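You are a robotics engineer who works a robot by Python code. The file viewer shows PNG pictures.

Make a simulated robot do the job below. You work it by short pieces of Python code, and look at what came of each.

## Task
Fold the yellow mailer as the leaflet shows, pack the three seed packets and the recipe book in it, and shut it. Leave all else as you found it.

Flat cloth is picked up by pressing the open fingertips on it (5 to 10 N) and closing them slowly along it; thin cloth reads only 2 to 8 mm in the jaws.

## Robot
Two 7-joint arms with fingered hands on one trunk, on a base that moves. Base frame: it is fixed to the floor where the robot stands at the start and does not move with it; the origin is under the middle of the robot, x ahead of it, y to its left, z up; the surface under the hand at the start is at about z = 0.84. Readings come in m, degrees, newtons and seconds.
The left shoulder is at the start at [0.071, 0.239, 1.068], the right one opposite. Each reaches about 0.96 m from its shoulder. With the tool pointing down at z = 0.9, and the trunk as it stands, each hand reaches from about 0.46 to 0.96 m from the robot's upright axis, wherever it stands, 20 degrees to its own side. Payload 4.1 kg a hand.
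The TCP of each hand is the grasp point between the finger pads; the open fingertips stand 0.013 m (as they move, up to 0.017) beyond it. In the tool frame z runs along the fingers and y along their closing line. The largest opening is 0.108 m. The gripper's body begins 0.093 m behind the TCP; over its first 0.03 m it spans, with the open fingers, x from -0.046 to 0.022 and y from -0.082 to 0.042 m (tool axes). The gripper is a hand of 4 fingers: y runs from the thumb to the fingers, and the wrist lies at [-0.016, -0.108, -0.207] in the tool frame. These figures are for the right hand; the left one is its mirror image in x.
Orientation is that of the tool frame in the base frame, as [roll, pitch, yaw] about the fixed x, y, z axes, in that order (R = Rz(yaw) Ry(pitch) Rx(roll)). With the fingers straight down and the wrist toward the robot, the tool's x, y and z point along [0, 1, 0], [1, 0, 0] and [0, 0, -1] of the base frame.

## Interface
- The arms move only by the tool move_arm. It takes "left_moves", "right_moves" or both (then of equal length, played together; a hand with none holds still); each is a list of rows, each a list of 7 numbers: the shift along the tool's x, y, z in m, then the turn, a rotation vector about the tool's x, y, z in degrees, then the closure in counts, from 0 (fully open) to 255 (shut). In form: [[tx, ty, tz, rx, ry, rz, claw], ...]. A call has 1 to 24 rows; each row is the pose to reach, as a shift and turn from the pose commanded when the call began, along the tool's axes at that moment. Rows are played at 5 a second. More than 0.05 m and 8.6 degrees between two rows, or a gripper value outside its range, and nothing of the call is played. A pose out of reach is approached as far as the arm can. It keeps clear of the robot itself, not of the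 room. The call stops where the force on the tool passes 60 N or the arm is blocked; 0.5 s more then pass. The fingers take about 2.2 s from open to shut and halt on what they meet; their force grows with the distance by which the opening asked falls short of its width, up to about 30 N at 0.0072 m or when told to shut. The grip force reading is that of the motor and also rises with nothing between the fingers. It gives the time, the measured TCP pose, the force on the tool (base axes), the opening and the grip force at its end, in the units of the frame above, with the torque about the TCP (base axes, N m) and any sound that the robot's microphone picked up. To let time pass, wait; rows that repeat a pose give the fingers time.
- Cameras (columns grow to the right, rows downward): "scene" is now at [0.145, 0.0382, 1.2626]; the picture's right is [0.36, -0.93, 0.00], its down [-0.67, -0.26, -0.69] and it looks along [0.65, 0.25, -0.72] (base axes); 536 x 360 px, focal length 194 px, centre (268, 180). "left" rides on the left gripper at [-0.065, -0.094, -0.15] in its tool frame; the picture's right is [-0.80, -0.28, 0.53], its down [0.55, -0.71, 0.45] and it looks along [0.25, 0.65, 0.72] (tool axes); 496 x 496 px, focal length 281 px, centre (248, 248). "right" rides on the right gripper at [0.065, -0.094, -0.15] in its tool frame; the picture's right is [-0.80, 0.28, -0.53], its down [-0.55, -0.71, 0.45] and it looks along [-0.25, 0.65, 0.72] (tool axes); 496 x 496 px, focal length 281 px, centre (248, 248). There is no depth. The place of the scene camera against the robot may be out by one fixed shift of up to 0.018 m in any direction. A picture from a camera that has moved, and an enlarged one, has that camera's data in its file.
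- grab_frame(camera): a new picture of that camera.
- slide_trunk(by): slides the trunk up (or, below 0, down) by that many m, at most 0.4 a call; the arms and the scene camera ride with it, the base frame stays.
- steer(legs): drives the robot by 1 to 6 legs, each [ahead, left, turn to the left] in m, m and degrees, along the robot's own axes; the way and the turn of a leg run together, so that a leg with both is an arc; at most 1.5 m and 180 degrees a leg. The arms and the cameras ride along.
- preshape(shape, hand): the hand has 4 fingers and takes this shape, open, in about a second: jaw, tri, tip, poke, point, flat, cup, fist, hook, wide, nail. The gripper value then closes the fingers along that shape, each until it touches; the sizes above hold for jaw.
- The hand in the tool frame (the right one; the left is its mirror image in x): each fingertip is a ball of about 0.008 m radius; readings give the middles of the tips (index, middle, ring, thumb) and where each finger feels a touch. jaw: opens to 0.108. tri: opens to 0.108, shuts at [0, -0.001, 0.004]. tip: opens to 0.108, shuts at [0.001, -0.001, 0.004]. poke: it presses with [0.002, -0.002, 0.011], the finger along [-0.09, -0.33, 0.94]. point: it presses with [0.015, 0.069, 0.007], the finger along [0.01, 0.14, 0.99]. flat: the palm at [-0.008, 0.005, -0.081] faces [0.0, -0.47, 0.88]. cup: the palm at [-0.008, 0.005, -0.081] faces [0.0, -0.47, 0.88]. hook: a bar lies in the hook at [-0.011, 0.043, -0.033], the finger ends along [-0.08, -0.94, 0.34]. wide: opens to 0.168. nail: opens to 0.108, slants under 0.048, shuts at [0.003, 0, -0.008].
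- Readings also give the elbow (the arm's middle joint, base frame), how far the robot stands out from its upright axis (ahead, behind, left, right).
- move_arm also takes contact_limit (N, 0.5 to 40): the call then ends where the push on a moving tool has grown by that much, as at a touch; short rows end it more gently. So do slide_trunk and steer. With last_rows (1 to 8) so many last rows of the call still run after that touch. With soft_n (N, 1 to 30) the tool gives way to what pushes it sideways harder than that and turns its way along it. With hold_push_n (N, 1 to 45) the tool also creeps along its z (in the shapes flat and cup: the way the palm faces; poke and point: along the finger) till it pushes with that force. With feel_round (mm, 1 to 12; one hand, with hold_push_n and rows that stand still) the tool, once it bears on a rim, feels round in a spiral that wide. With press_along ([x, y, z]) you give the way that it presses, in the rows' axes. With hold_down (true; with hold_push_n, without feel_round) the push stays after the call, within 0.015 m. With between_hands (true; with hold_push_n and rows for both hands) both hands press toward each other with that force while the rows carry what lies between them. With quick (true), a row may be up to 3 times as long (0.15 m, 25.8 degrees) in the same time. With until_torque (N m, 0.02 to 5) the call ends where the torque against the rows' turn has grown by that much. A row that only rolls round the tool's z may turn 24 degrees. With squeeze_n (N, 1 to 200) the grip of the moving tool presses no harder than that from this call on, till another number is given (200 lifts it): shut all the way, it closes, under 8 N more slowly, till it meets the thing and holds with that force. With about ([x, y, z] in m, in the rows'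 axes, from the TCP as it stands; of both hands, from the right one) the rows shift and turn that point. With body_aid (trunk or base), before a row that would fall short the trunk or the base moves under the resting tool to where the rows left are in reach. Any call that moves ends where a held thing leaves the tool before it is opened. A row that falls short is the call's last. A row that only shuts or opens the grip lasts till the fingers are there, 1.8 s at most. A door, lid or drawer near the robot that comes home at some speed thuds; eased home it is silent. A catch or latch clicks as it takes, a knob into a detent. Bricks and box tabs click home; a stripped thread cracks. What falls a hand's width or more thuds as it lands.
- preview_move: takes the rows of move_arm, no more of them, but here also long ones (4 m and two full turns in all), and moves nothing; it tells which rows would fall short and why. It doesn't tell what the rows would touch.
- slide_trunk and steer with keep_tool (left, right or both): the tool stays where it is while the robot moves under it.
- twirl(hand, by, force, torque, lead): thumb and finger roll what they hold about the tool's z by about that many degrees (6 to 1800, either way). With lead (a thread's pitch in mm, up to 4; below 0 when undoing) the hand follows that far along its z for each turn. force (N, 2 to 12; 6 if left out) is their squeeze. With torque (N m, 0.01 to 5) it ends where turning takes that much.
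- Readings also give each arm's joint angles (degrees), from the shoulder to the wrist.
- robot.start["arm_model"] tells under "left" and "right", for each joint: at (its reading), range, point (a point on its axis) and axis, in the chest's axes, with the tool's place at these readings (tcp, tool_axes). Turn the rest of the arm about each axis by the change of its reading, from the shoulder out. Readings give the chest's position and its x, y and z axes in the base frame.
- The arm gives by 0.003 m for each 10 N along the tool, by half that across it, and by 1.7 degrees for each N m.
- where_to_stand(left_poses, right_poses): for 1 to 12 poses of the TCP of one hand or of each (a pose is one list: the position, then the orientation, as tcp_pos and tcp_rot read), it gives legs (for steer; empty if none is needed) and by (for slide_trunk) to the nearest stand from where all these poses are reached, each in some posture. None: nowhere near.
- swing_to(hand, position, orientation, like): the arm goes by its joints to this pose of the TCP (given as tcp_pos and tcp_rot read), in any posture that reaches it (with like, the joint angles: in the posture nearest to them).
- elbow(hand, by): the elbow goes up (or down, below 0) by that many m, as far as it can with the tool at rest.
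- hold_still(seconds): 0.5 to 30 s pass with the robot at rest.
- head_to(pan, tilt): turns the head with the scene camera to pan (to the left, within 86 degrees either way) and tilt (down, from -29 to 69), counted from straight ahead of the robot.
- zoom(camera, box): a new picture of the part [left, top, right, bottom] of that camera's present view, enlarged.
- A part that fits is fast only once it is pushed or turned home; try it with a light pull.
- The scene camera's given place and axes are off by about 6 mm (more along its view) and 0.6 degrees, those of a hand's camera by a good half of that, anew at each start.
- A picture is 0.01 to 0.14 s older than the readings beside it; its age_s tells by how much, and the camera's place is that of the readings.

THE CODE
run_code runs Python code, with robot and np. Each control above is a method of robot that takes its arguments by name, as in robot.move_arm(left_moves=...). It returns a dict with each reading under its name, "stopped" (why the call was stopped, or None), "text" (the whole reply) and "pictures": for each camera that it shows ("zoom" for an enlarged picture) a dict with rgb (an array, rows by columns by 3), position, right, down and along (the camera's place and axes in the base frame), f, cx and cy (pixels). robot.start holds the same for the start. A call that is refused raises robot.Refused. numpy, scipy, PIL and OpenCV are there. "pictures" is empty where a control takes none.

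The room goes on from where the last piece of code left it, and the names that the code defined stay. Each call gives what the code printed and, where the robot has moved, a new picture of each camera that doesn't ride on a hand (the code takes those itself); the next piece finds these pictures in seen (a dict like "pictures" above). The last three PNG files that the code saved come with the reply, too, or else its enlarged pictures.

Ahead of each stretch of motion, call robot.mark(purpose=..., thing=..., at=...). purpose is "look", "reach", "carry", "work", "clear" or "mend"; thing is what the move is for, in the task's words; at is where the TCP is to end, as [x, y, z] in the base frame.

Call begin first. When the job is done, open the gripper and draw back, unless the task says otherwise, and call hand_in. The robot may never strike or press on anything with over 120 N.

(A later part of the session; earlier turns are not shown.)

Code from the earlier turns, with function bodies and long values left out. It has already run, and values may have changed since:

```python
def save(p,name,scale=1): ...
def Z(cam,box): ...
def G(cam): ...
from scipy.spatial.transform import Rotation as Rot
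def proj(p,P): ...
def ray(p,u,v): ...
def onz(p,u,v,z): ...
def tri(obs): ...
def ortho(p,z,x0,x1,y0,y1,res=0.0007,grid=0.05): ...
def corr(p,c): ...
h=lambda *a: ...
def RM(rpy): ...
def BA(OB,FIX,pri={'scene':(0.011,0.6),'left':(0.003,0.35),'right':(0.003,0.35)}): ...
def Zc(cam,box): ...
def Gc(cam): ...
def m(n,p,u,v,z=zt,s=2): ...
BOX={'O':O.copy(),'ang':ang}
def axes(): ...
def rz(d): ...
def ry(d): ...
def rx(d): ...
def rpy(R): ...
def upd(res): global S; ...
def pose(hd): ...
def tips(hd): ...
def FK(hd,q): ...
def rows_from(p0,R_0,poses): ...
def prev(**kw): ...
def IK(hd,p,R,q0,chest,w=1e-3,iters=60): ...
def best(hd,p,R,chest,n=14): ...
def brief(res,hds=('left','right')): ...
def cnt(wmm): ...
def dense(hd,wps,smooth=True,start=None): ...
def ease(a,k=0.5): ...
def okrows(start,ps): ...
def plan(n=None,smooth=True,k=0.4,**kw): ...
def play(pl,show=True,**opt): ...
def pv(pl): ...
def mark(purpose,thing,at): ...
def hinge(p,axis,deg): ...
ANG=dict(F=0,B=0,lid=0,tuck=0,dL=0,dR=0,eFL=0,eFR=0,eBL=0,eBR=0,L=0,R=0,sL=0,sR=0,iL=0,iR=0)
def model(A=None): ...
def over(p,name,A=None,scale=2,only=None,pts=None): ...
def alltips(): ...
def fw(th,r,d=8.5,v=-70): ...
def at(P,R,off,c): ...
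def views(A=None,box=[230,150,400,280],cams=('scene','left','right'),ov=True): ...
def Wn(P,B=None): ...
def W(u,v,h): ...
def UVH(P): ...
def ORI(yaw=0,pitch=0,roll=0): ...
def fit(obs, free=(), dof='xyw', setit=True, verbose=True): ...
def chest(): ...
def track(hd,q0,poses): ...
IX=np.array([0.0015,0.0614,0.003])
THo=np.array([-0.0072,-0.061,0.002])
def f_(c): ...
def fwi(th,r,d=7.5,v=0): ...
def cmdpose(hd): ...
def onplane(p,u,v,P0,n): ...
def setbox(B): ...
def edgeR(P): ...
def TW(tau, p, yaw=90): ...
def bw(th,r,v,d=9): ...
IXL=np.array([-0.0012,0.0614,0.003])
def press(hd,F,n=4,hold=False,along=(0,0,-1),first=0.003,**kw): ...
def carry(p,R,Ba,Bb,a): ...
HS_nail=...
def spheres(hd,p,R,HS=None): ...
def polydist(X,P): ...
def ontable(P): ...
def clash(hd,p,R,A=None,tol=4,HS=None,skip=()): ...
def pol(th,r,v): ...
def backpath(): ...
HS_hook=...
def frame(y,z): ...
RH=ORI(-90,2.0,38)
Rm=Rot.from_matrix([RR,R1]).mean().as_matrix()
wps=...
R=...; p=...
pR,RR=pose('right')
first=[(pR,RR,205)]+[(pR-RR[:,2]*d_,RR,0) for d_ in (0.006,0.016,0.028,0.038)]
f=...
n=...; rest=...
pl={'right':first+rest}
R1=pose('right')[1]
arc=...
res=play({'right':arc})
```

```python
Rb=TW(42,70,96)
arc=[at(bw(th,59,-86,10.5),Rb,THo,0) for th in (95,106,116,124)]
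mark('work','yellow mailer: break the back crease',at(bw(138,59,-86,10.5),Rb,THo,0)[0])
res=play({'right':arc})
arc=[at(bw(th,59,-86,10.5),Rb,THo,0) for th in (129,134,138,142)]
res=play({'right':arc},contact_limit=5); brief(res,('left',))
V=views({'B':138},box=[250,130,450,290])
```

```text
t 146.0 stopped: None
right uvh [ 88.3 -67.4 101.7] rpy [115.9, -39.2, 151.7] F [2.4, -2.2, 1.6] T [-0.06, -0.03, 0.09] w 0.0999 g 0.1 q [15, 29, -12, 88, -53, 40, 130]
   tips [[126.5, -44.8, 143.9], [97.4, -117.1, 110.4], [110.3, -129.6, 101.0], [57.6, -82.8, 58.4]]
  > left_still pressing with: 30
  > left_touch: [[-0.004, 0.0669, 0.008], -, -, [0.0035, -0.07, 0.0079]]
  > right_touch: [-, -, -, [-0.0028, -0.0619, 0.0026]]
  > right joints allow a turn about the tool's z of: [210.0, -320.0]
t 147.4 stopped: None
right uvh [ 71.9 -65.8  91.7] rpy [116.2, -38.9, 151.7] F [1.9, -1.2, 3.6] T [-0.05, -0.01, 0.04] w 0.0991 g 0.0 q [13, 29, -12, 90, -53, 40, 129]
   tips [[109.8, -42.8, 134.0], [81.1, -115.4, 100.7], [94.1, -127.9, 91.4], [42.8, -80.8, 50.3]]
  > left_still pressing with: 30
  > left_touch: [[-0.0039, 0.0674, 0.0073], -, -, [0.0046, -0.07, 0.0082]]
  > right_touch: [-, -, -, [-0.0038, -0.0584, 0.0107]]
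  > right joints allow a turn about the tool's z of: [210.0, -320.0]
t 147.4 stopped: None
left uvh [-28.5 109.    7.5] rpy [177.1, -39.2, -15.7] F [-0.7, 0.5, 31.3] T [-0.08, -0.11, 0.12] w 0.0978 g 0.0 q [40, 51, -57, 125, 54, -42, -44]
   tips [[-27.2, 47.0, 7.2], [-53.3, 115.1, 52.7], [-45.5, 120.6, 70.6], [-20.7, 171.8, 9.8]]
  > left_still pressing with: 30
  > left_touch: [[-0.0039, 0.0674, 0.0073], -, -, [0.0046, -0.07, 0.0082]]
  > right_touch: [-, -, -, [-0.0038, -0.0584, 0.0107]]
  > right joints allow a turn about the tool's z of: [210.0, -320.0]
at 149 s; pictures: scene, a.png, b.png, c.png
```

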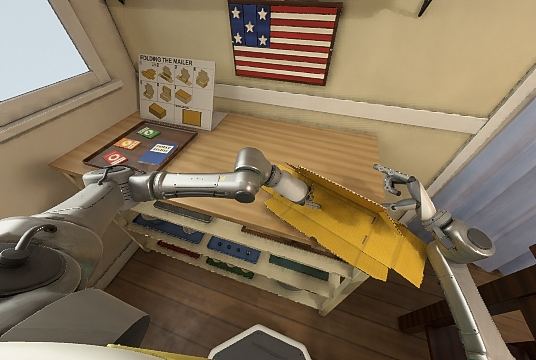

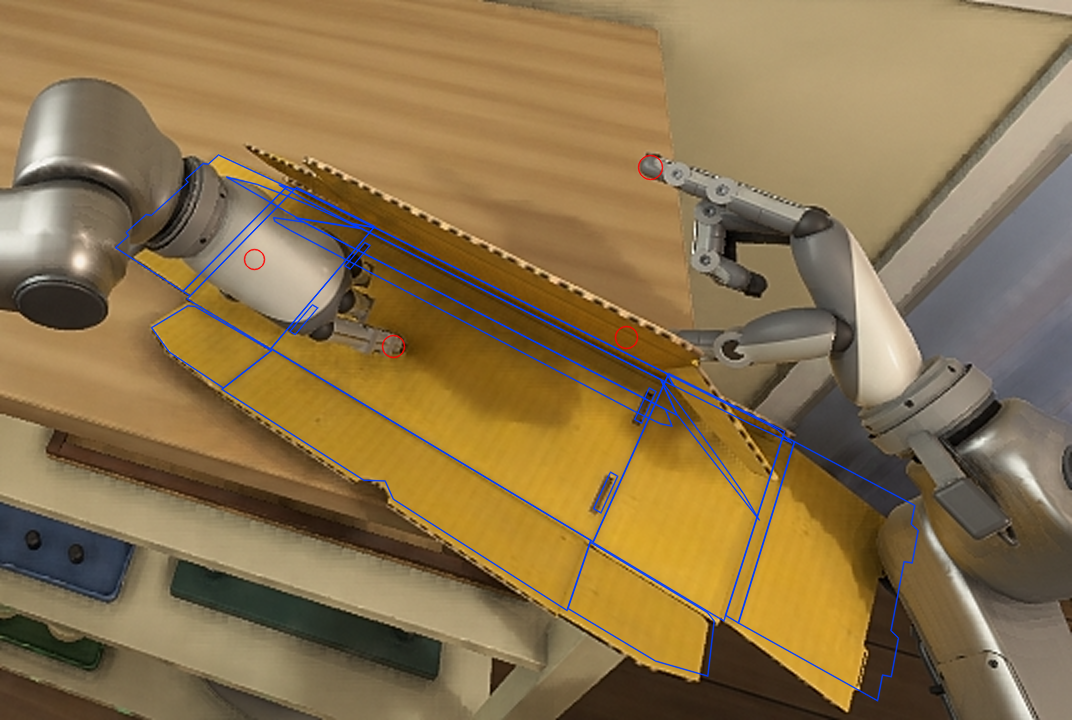

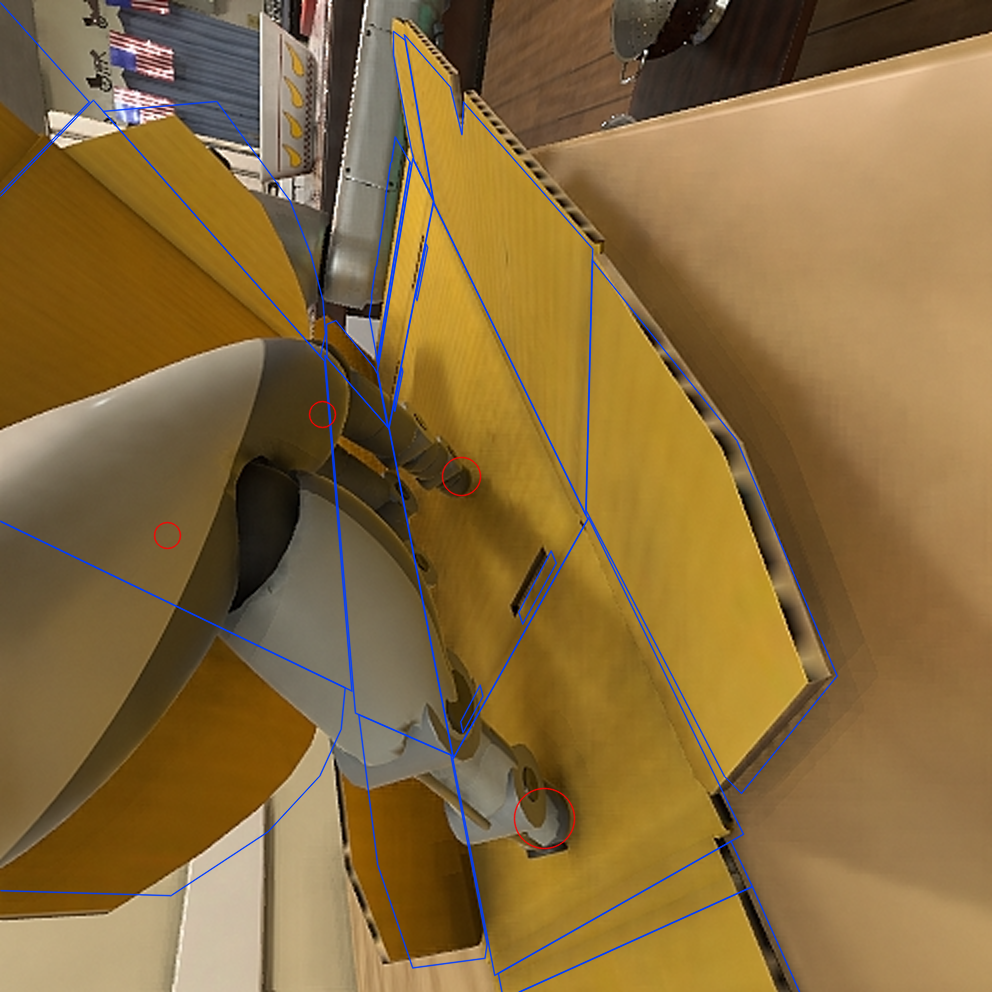

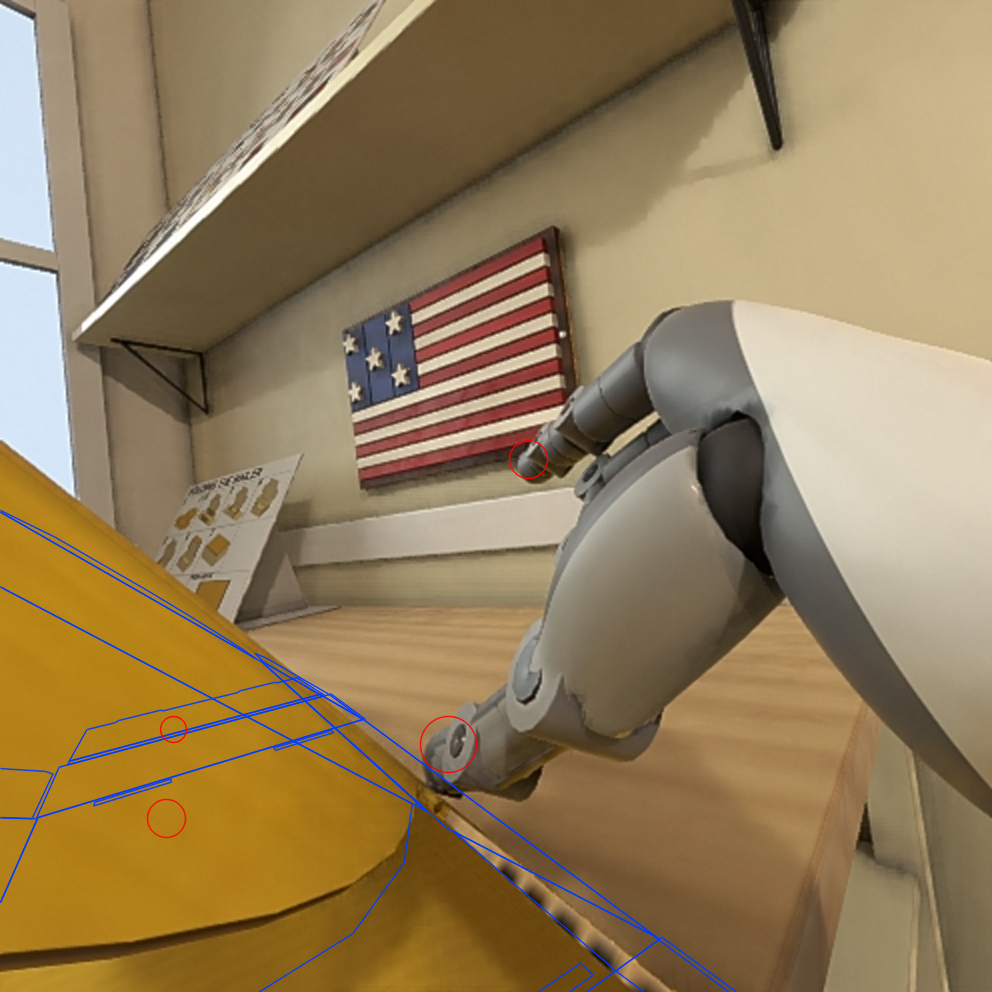

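```python
arc=[at(bw(th,59,-86,10.5),TW(42,p_,96),THo,0) for th,p_ in ((144,67),(147,64),(150,62),(153,61),(156,60))]
res=play({'right':arc},contact_limit=6)
res=upd(robot.hold_still(seconds=1.5)); print(res['right_mean force'],res['left_mean force'],UVH(tips('right')[3]))
V=views({'B':142},box=[250,130,450,290])
```

```text
t 152.4 stopped: stopped in row 5 (right hand): the force on the tool changed by as much as was asked; the commanded pose now lies on the row's line, as far along as the tool got
right uvh [ 65.1 -61.4  83.7] rpy [126.8, -35.8, 144.7] F [3.6, -1.0, 2.6] T [-0.04, -0.02, 0.06] w 0.0991 g 0.0 q [14, 36, -18, 94, -60, 34, 136]
   tips [[102.6, -32.5, 122.5], [73.6, -109.1, 100.4], [86.6, -123.0, 93.4], [38.0, -81.0, 46.3]]
  > left_still pressing with: 30
  > left_touch: [[-0.0044, 0.066, 0.0075], -, -, [0.0046, -0.0694, 0.0076]]
  > right_touch: [-, -, -, [-0.0021, -0.056, 0.0123]]
  > right joints allow a turn about the tool's z of: [20.0, -330.0]
  > stopped in row 5 (right hand): the force on the tool changed by as much as was asked; the commanded pose now lies on the row's line, as far along as the tool got
[3.24, -1.02, 3.19] [-0.19, 0.01, 30.53] [ 38.0851 -80.8907  46.3599]
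at 155 s; pictures: scene, a.png, b.png, c.png
```

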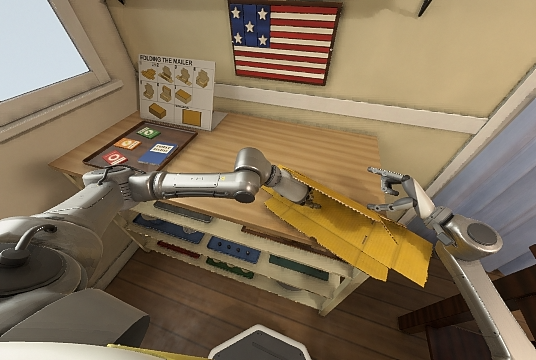

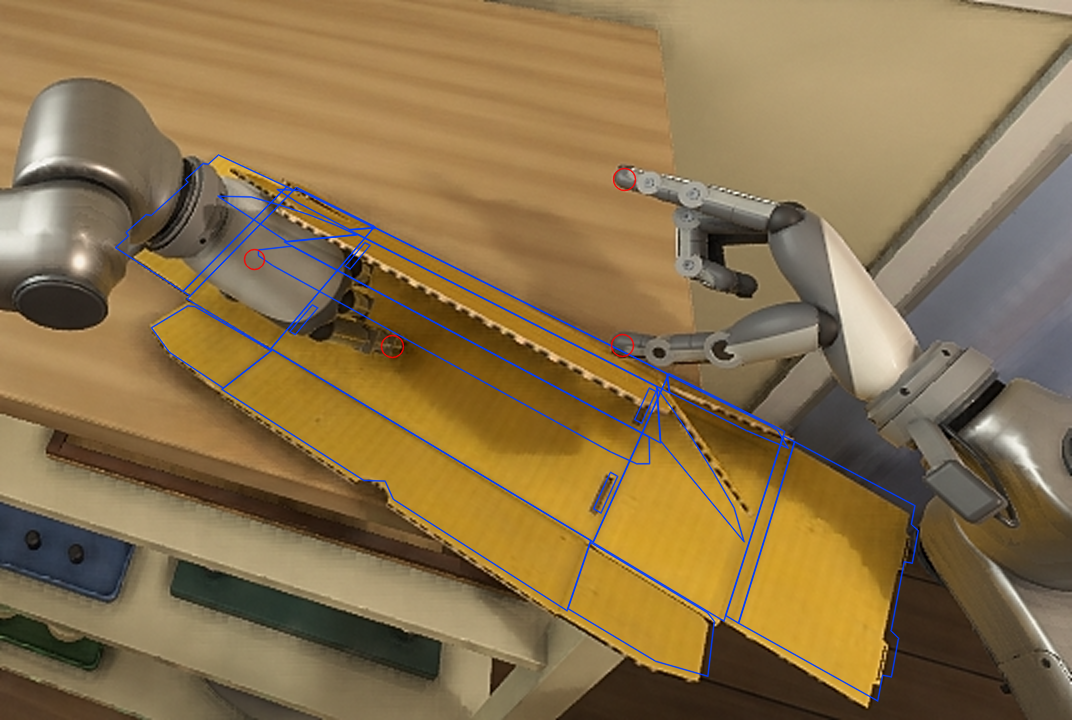

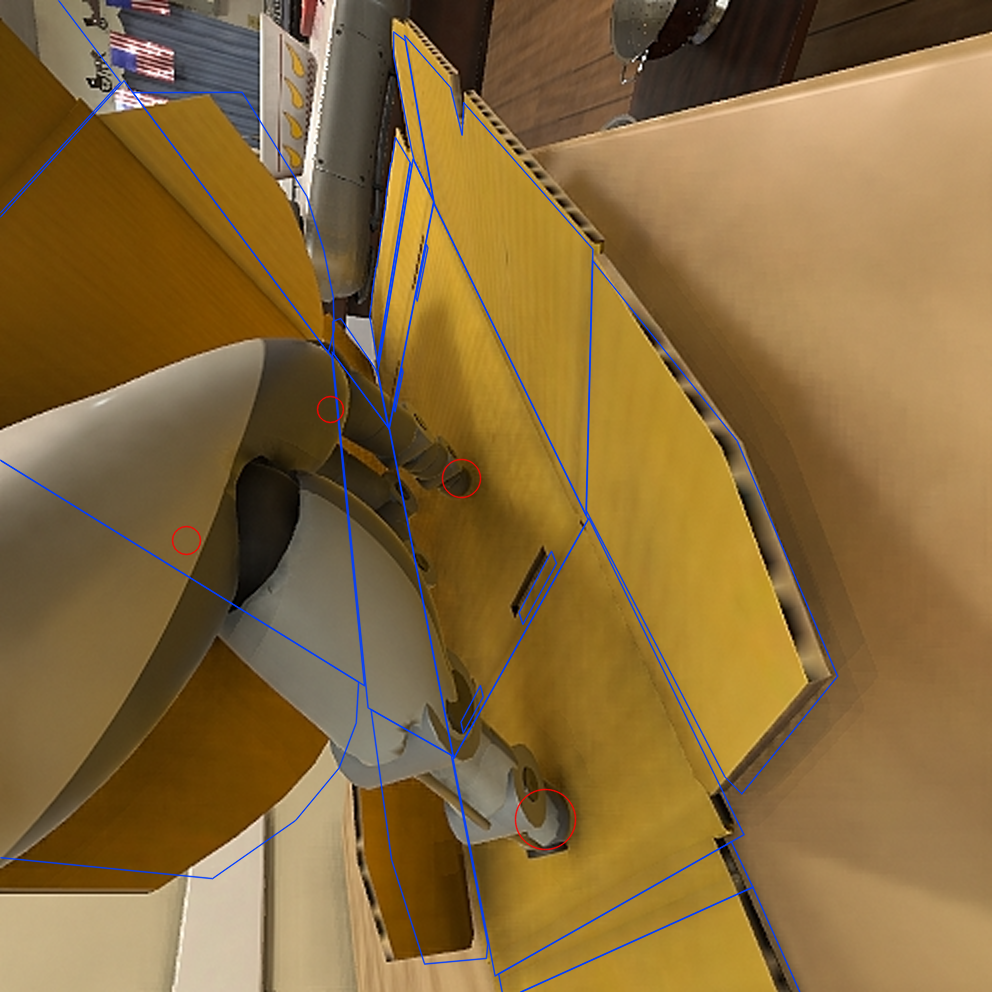

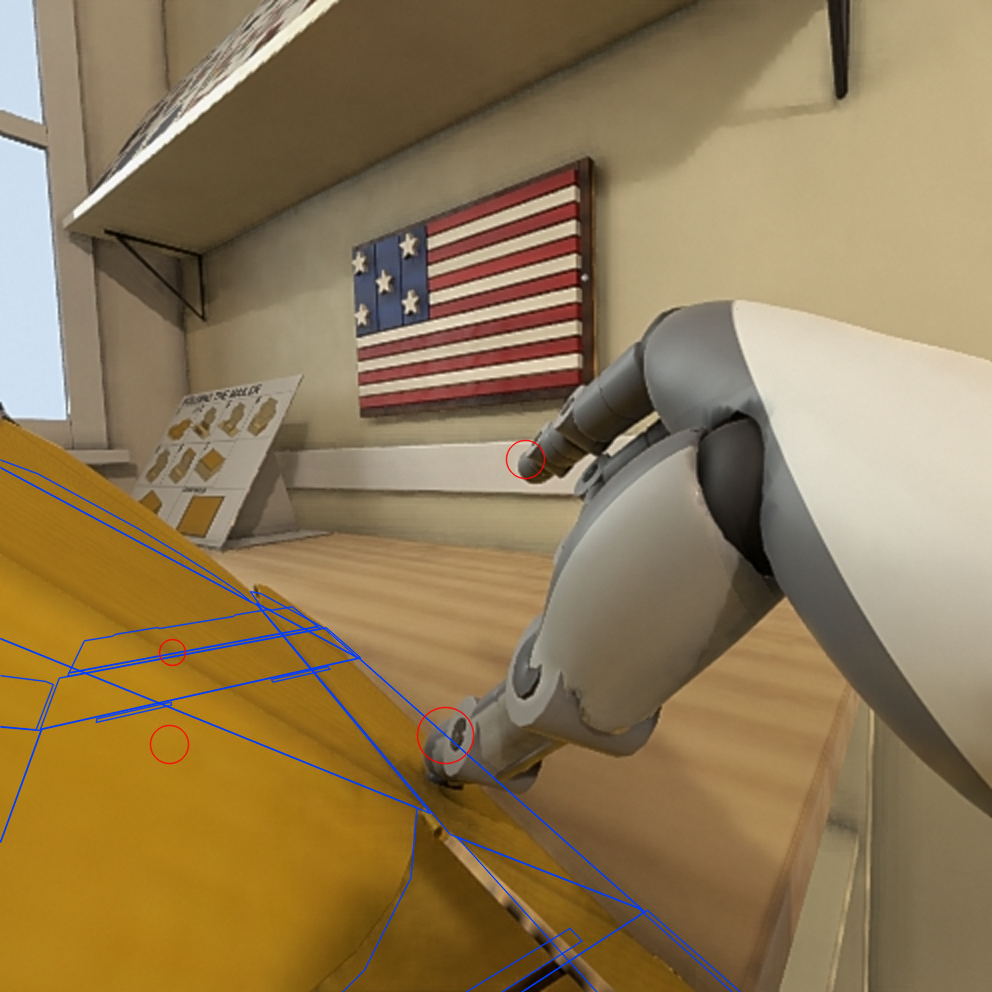

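```python
Rb=TW(42,62,94)
wps=[at(bw(th,60,-84,10.5),Rb,THo,0) for th in (138,124,110,96,84,73,63)]+[at(W(126,-110,52),Rb,THo,0),at(W(132,-155,58),Rb,THo,0),at(W(134,-200,62),TW(38,58,93),THo,0),at(W(128,-238,64),TW(33,54,92),THo,0)]
print(okrows(pose('right'),wps))
for p,R,c in wps[6:]: print(clash('right',p,R,{'B':69}))
mark('clear','yellow mailer: let go of the back wall',wps[-1][0])
res=play({'right':wps})
V=views({'B':70},box=[250,100,450,290])
```

```text
True
[]
[]
[]
[]
[]
t 158.1 stopped: None
right uvh [ 154.7 -207.   109.8] rpy [130.9, -26.4, 143.7] F [0.6, -0.1, 0.1] T [0.02, 0.01, 0.01] w 0.108 g 0.0 q [19, 46, -7, 77, -51, 54, 124]
   tips [[186.3, -173.0, 149.9], [161.5, -252.3, 132.7], [175.5, -266.5, 129.0], [128.3, -238.5, 64.4]]
  > left_still pressing with: 30
  > left_touch: [[-0.0043, 0.0668, 0.0078], -, -, [0.0046, -0.0697, 0.0076]]
  > right joints allow a turn about the tool's z of: [40.0, -320.0]
at 160 s; pictures: scene, a.png, b.png, c.png
```

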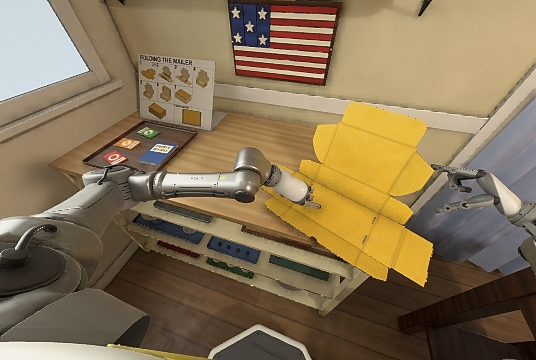

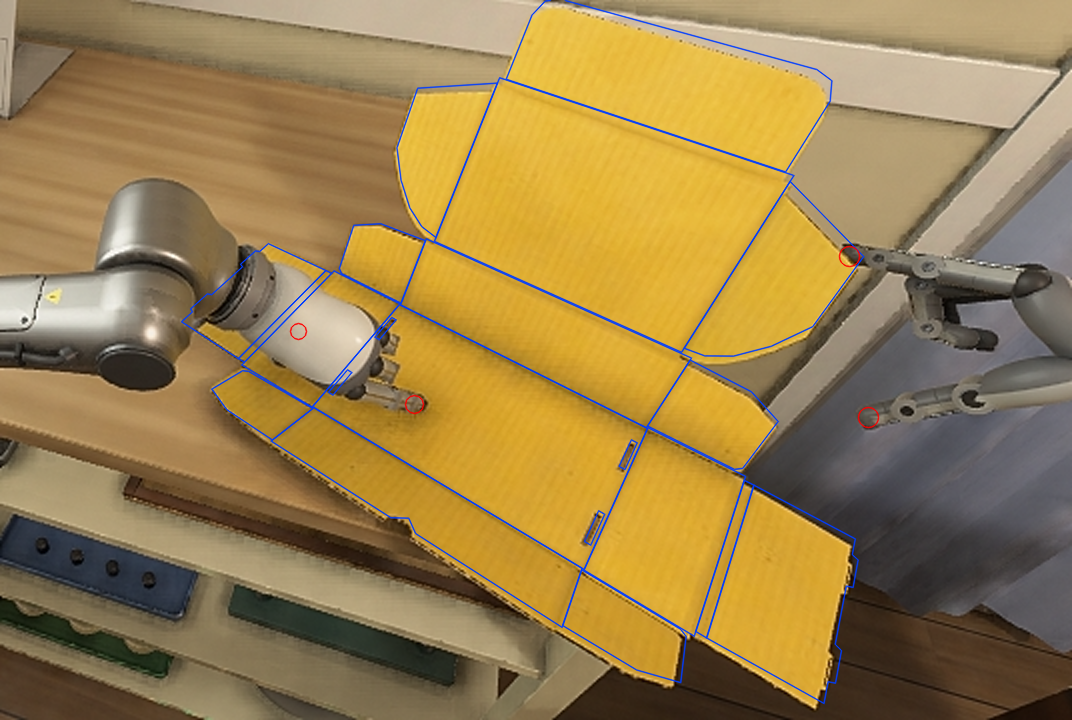

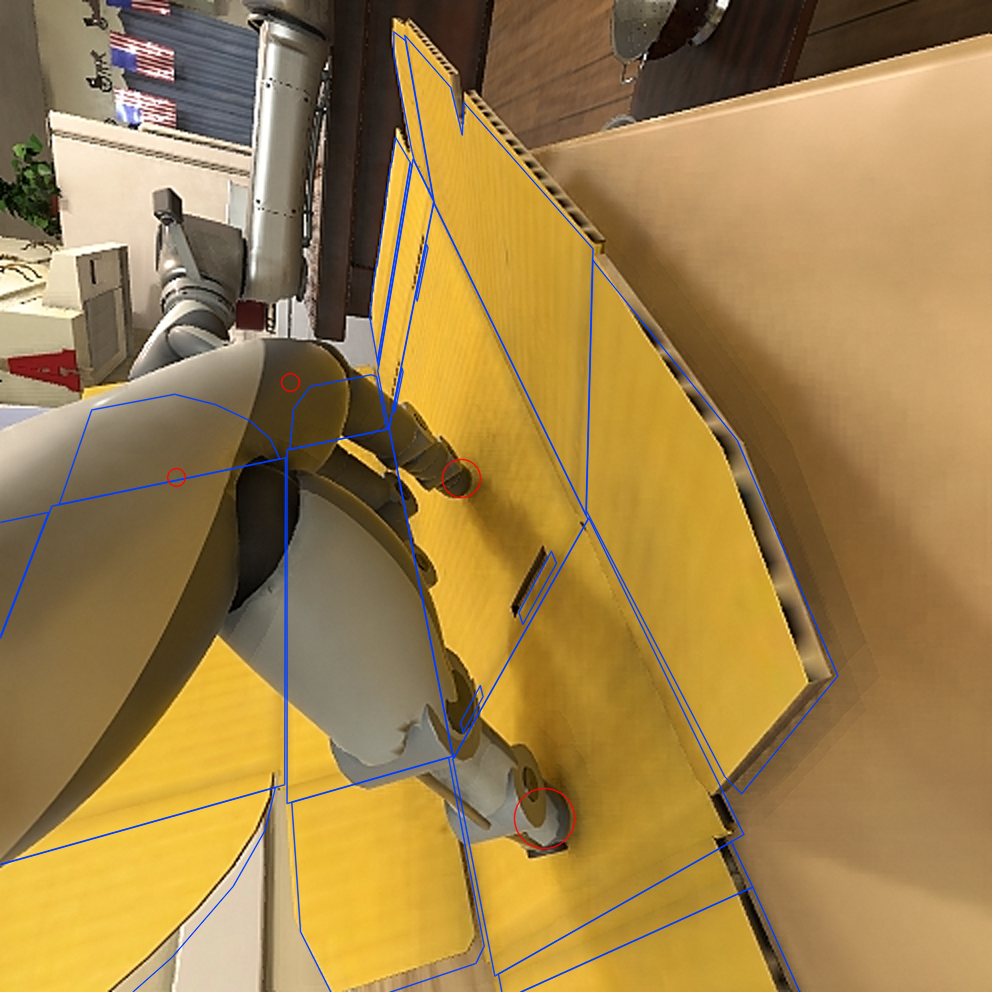

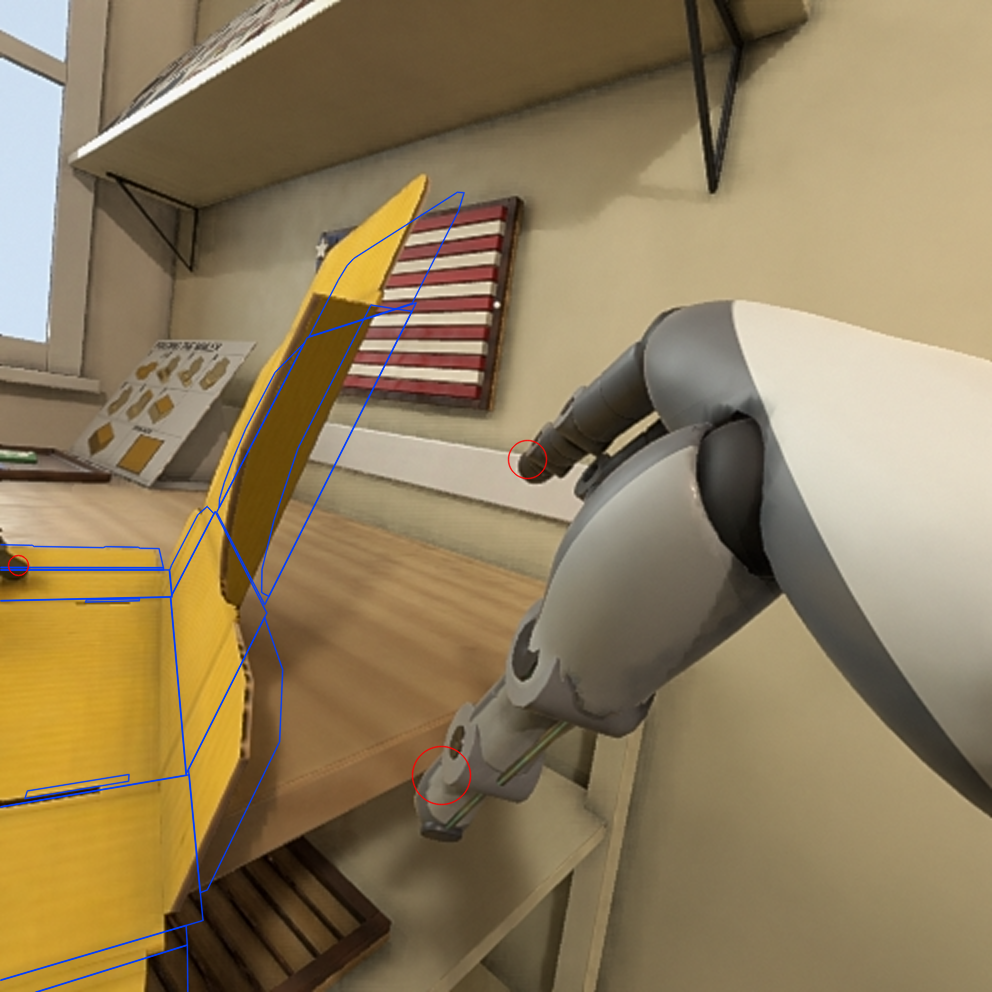

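```python
sc,lc=V['scene'],V['left']; ANG['B']=72
obs=[(sc,497,82,'lid',2),(sc,790,180,'lid',1),(sc,413,93,'dL',5),(sc,395,152,'dL',4),(sc,354,226,'eBL',3),(sc,774,420,'eBR',3),(sc,646,427,'base',1),(sc,582,569,'base',0),(sc,401,302,'base',2),(sc,211,391,'eFL',3),(sc,676,686,'eFR',3),(sc,858,265,'dR',5),(sc,812,322,'dR',4),(sc,851,546,'iR',10),(sc,816,706,'iR',1),(sc,183,320,'iL',1)]
fit(obs,free=('F','B','lid','dR','R'),dof='xyw')
def ear(fb,s_,eps,wall,r=18,s=56,d=9):
    # fb=-1 front, +1 back; s_=+1 left, -1 right; returns the fingertip centre on the ear's outer face
    w=np.radians(wall); e=np.radians(eps)
    a=np.array([fb*np.cos(w),0,np.sin(w)]); n=np.array([-fb*np.sin(w),0,np.cos(w)]); ev=np.array([0,s_,0.])
    return Wn(np.array([fb*78,s_*116.5,-1])+r*a+s*(np.cos(e)*ev+np.sin(e)*n)+d*(-np.cos(e)*n+np.sin(e)*ev))
def frontpath():
    pre=[at(W(-166,-30,22),ORI(86,0,-38),IX,0)]
    arc=[at(W(-152,-30,9),ORI(86,0,-38),IX,0),at(fw(21,63,9,-30),ORI(86,0,-38),IX,0)]+[at(fw(th,r,9,-30),ORI(86+ (th-20)*0.06,0,-38+(th-20)*0.15),IX,0) for th,r in ((33,61),(46,60),(60,59),(75,58),(90,58),(104,58),(117,58),(128,58),(136,58),(141,58))]
    return pre,arc
pre,arc=frontpath()
eF=[at(ear(-1,-1,e,w),ORI(y,8,ro),IX,0) for e,w,y,ro in ((-8,72,92,-26),(15,73,92,-24),(38,74,93,-21),(60,75,94,-18),(82,76,96,-14),(100,78,98,-11),(116,80,100,-9),(131,82,100,-8))]
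eB=[at(ear(1,-1,e,w),ORI(y,8,ro),IX,0) for e,w,y,ro in ((-8,72,96,22),(15,73,96,18),(38,74,95,12),(60,75,94,6),(82,76,93,0),(100,78,92,-3),(116,80,92,-4),(131,82,92,-4))]
mid=[at(W(20,-250,110),ORI(90,25,-10),IX,0),at(W(-130,-130,95),ORI(88,5,-30),IX,0)]
print(prev(right=mid+pre+arc[::2]+arc[-1:]+eF[::2]+eF[-1:]+eB[::2]+eB[-1:]))
for (p,R,c),th in zip(pre+arc,(23,23,23,33,46,60,75,90,104,117,128,136,138)): print(th,clash('right',p,R,{'F':th},tol=2))
for (p,R,c),e in zip(eF,(0,15,38,60,82,100,116,131)): print(e,clash('right',p,R,{'F':75,'eFR':e},tol=2))
for (p,R,c),e in zip(eB,(0,15,38,60,82,100,116,131)): print(e,clash('right',p,R,{'B':75,'eBR':e},tol=2))
print(clash('left',*at(W(18,40,7),ORI(-90,1,0),IXL,0)[:2],{'F':138}))
```

```text
O [ 0.5628 -0.0572  0.8415] rpy [  0.       0.     -17.3741] {'F': np.float64(20.0), 'B': np.float64(59.9), 'lid': np.float64(17.3), 'dR': np.float64(22.6), 'R': np.float64(-2.1)} res [2. 1. 3. 4. 3. 3. 2. 1. 4. 1. 1. 3. 8. 4. 1. 3.]
right hand would fall short: row 2, 3, 4, 5, 6 (row 2: joint 4 at its end (1 is at the shoulder); short by 0.024 m and 4.0 degrees; another posture of the arm reaches the last pose; with body_aid the robot looks for a place from which the rows are in reach)
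right fingertips at the last pose, as now bent (base frame): [[0.57, -0.15, 0.864], [0.556, -0.22, 0.909], [0.571, -0.229, 0.919], [0.545, -0.268, 0.849]]
23 []
23 []
23 ['thtip/eFR 0', 'ixDIP/F -1']
33 ['thtip/eFR -2', 'ixDIP/F -1']
46 ['thtip/eFR -2', 'ixDIP/F 0']
60 ['thtip/eFR -3']
75 ['thtip/eFR -4']
90 ['thtip/eFR -6']
104 ['thtip/eFR -6']
117 ['thtip/eFR -7', 'ixtip/F 1']
128 ['thtip/eFR -6', 'ixtip/F 1']
136 ['thtip/eFR -5', 'ixtip/F 1']
138 ['thtip/eFR -4', 'ixtip/F -1']
0 []
15 []
38 []
60 []
82 []
100 []
116 []
131 []
0 []
15 []
38 []
60 ['ixtip/eBR 1']
82 ['ixtip/eBR 1']
100 []
116 ['palm2/dR -2']
131 ['palm2/dR -5']
['thtip/L -1', 'thtip/TABLE 0', 'ixtip/base 0', 'ixtip/TABLE 2']
at 162 s; pictures: scene
```

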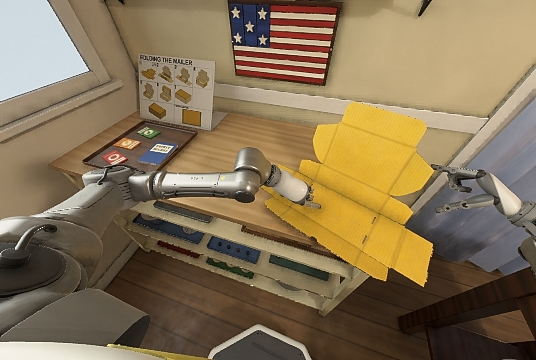

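```python
ANG.update(B=72,lid=0,dR=28,R=0,F=22)
mark('clear','yellow mailer: lift both hands off',pose('right')[0]+[0,0,0.12])
res=upd(robot.slide_trunk(by=0.12)); brief(res)
def frontpath(v=30):
    pre=[at(W(-168,v,24),ORI(86,0,-38),IX,0)]
    arc=[at(W(-154,v,9),ORI(86,0,-38),IX,0),at(fw(21,64,9,v),ORI(86,0,-38),IX,0)]+[at(fw(th,r,9,v),ORI(86,0,-38+(th-20)*0.12),IX,0) for th,r in ((33,62),(46,60),(60,59),(75,58),(90,58),(104,58),(117,58),(128,58),(136,58),(141,58))]
    return pre,arc
pre,arc=frontpath()
RU=ORI(-88,0.8,0)
pl=plan(right=[at(W(40,-200,190),ORI(90,28,-5),IX,0),at(W(-130,-40,110),ORI(88,5,-30),IX,0)]+pre,left=[at(W(0,62,90),ORI(-89,1,15),IXL,0),at(W(24,68,13),RU,IXL,0)],k=0.3)
for hd in pl:
  for p,R,c in pl[hd]:
    cl=clash(hd,p,R)
    if cl: print(hd,np.round(UVH(p)),cl)
pv(pl)
n=len(pl['right']); print(prev(right=pl['right'][2::3]+pre+arc[::2]+arc[-1:]+eF[::2]+eF[-1:]+eB[::3]+eB[-1:]))
```

```text
t 164.0 stopped: None
left uvh [-26.7 109.8 111. ] rpy [177.5, -37.8, -15.7] F [-0.2, 0.4, -0.3] T [0.0, 0.02, -0.01] w 0.1056 g 0.0 q [39, 50, -58, 124, 54, -42, -44]
   tips [[-24.9, 48.7, 110.6], [-50.4, 115.5, 156.8], [-42.2, 120.9, 174.6], [-20.1, 172.1, 112.6]]
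right uvh [ 156.5 -206.5  229.4] rpy [131.1, -26.5, 143.6] F [0.0, 0.4, 0.1] T [0.01, 0.0, 0.0] w 0.108 g 0.1 q [19, 46, -7, 78, -51, 54, 124]
   tips [[188.1, -172.3, 269.3], [163.4, -251.7, 252.4], [177.4, -265.9, 248.7], [130.0, -238.1, 184.2]]
rows 18
every row is in reach
left fingertips at the last pose, as now bent (base frame): [[0.607, 0.0, 0.856], [0.634, 0.061, 0.909], [0.652, 0.061, 0.918], [0.647, 0.117, 0.855]]
right fingertips at the last pose, as now bent (base frame): [[0.411, 0.02, 0.866], [0.363, -0.031, 0.914], [0.37, -0.037, 0.932], [0.372, -0.096, 0.871]]
every row is in reach
right fingertips at the last pose, as now bent (base frame): [[0.569, -0.151, 0.865], [0.555, -0.222, 0.91], [0.571, -0.231, 0.92], [0.544, -0.27, 0.85]]
at 164 s; pictures: scene
```

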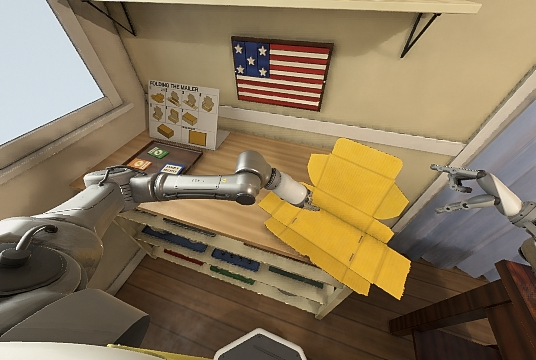

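```python
mark('reach','yellow mailer: floor and front wall',pl['right'][-1][0])
res=play(pl)
mark('work','yellow mailer: hold the floor down',W(24,129,10))
res=press('left',26,n=6,hold=True,first=0.005)
V=views(box=[250,130,430,310])
```

```text
t 169.7 stopped: None
right uvh [-172.5  -31.2   24.2] rpy [179.8, 38.3, 158.5] F [0.5, 0.3, -0.5] T [0.04, 0.02, 0.01] w 0.108 g 0.0 q [64, 32, -127, 133, -20, -88, 64]
   tips [[-167.1, 29.8, 21.3], [-197.0, -33.6, 69.1], [-189.4, -36.5, 87.7], [-170.0, -92.3, 26.9]]
left uvh [ 23.4 129.4  15.4] rpy [178.9, -0.3, -15.6] F [0.0, -0.5, 1.5] T [0.01, 0.02, 0.0] w 0.1056 g 0.0 q [56, 35, -62, 83, 98, -63, -60]
   tips [[25.0, 68.4, 13.6], [32.5, 134.9, 66.2], [49.8, 140.4, 75.4], [28.2, 191.0, 12.5]]
  > left joints allow a turn about the tool's z of: [130.0, -180.0]
  > right joints allow a turn about the tool's z of: [140.0, -100.0]
t 171.4 stopped: None
left uvh [ 24.2 128.2  10. ] rpy [179.6, -0.7, -15.3] F [-3.4, 0.9, 26.8] T [0.36, -0.2, 0.1] w 0.1035 g 0.0 q [56, 34, -63, 81, 97, -63, -60]
   tips [[26.2, 67.2, 7.4], [32.9, 133.1, 60.9], [50.1, 138.6, 70.3], [30.0, 191.6, 9.0]]
  > left_mean force: [-2.87, 0.61, 23.28]
  > left_still pressing with: 26
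  > left_touch: [[0.0003, 0.0608, 0.008], -, -, [0.0059, -0.0682, 0.0074]]
  > right_mean force: [-0.2, 0.07, 0.02]
  > left joints allow a turn about the tool's z of: [130.0, -180.0]
at 171 s; pictures: scene, a.png, b.png, c.png
```

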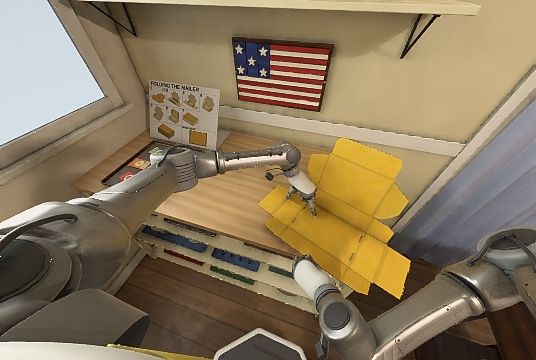

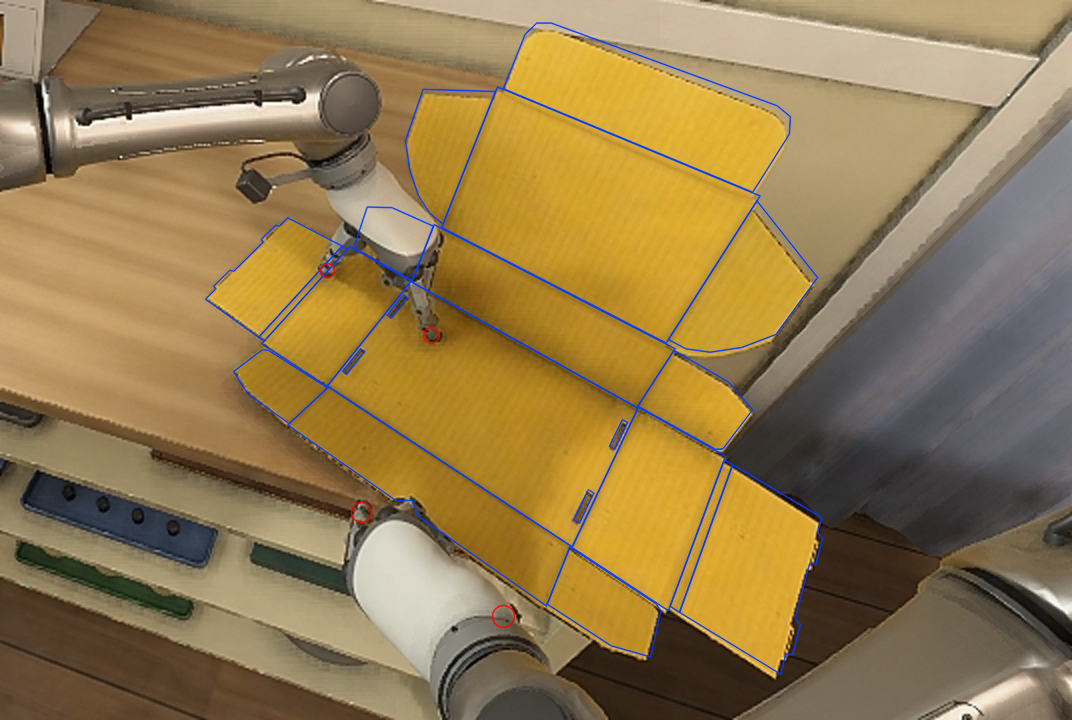

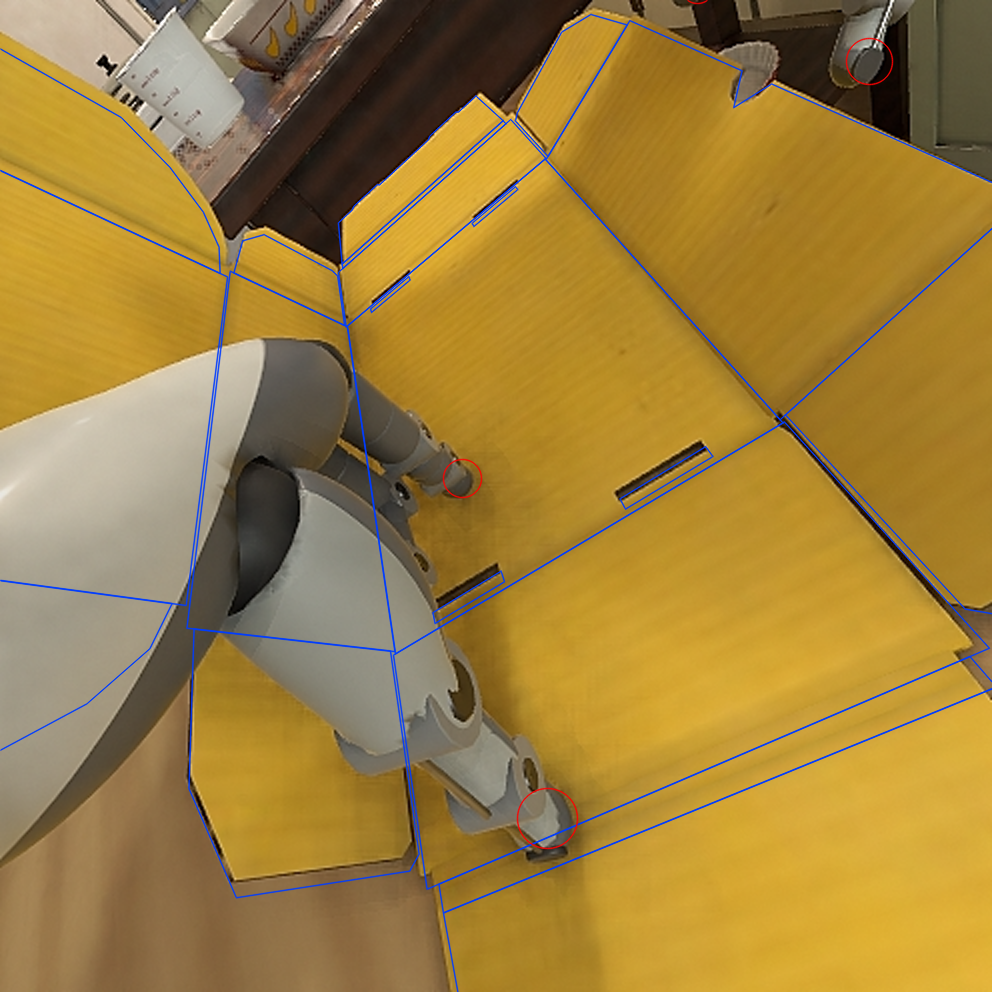

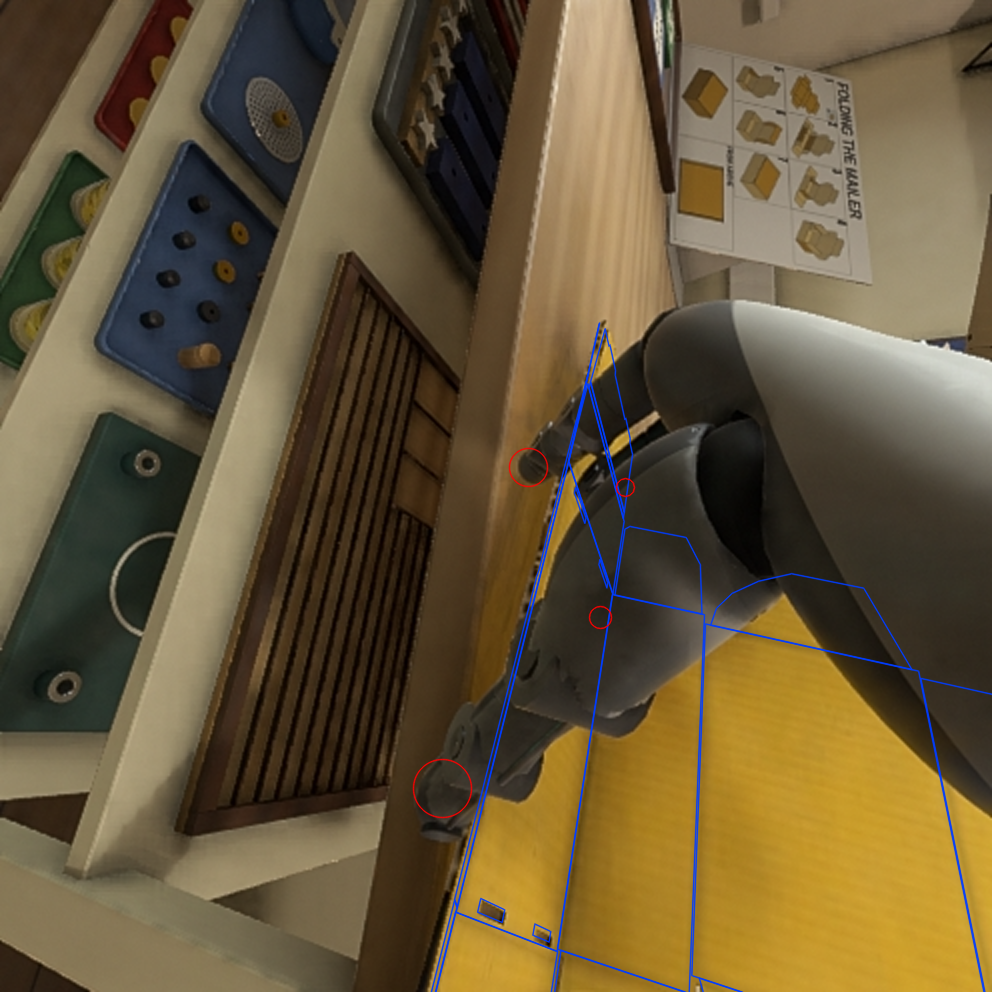

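```python
v=30
arc=[at(W(-156,v,10),ORI(86,2,-38),IX,0),at(fw(19,63,9,v),ORI(86,2,-38),IX,0)]+[at(fw(th,r,9,v),ORI(86,2,-38+(th-20)*0.12),IX,0) for th,r in ((32,61),(46,59),(60,58),(75,58),(90,58),(104,58),(117,58),(127,58),(134,58),(139,58))]
mark('work','yellow mailer: fold the front wall up',arc[-1][0])
res=play({'right':arc}); brief(res,('left',))
V=views({'F':135},box=[250,130,430,310],cams=('scene','left'))
```

```text
t 174.3 stopped: None
right uvh [-45.4 -31.6  49.3] rpy [178.0, 23.8, 158.1] F [-3.0, 1.2, 2.4] T [-0.09, 0.01, -0.1] w 0.101 g 0.1 q [76, 50, -120, 124, -8, -45, 70]
   tips [[-39.9, 31.4, 48.5], [-58.0, -36.3, 98.7], [-46.1, -39.9, 114.7], [-42.2, -92.7, 48.4]]
  > left_still pressing with: 26
  > left_touch: [[0.0002, 0.0622, 0.0082], -, -, [0.0053, -0.069, 0.007]]
  > right_touch: [[-0.0028, 0.0624, 0.0095], -, -, [-0.0118, -0.0643, 0.0084]]
  > right joints allow a turn about the tool's z of: [140.0, -190.0]
t 174.3 stopped: None
left uvh [ 24.7 128.5  10.1] rpy [179.9, -0.7, -15.1] F [-2.6, 1.3, 25.4] T [0.58, -0.26, 0.16] w 0.1035 g 0.1 q [56, 34, -63, 82, 97, -63, -60]
   tips [[26.2, 66.7, 8.2], [33.4, 133.1, 61.0], [50.5, 138.6, 70.4], [30.9, 191.2, 8.7]]
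  > left_still pressing with: 26
  > left_touch: [[0.0002, 0.0622, 0.0082], -, -, [0.0053, -0.069, 0.007]]
  > right_touch: [[-0.0028, 0.0624, 0.0095], -, -, [-0.0118, -0.0643, 0.0084]]
  > right joints allow a turn about the tool's z of: [140.0, -190.0]
at 175 s; pictures: scene, a.png, b.png
```

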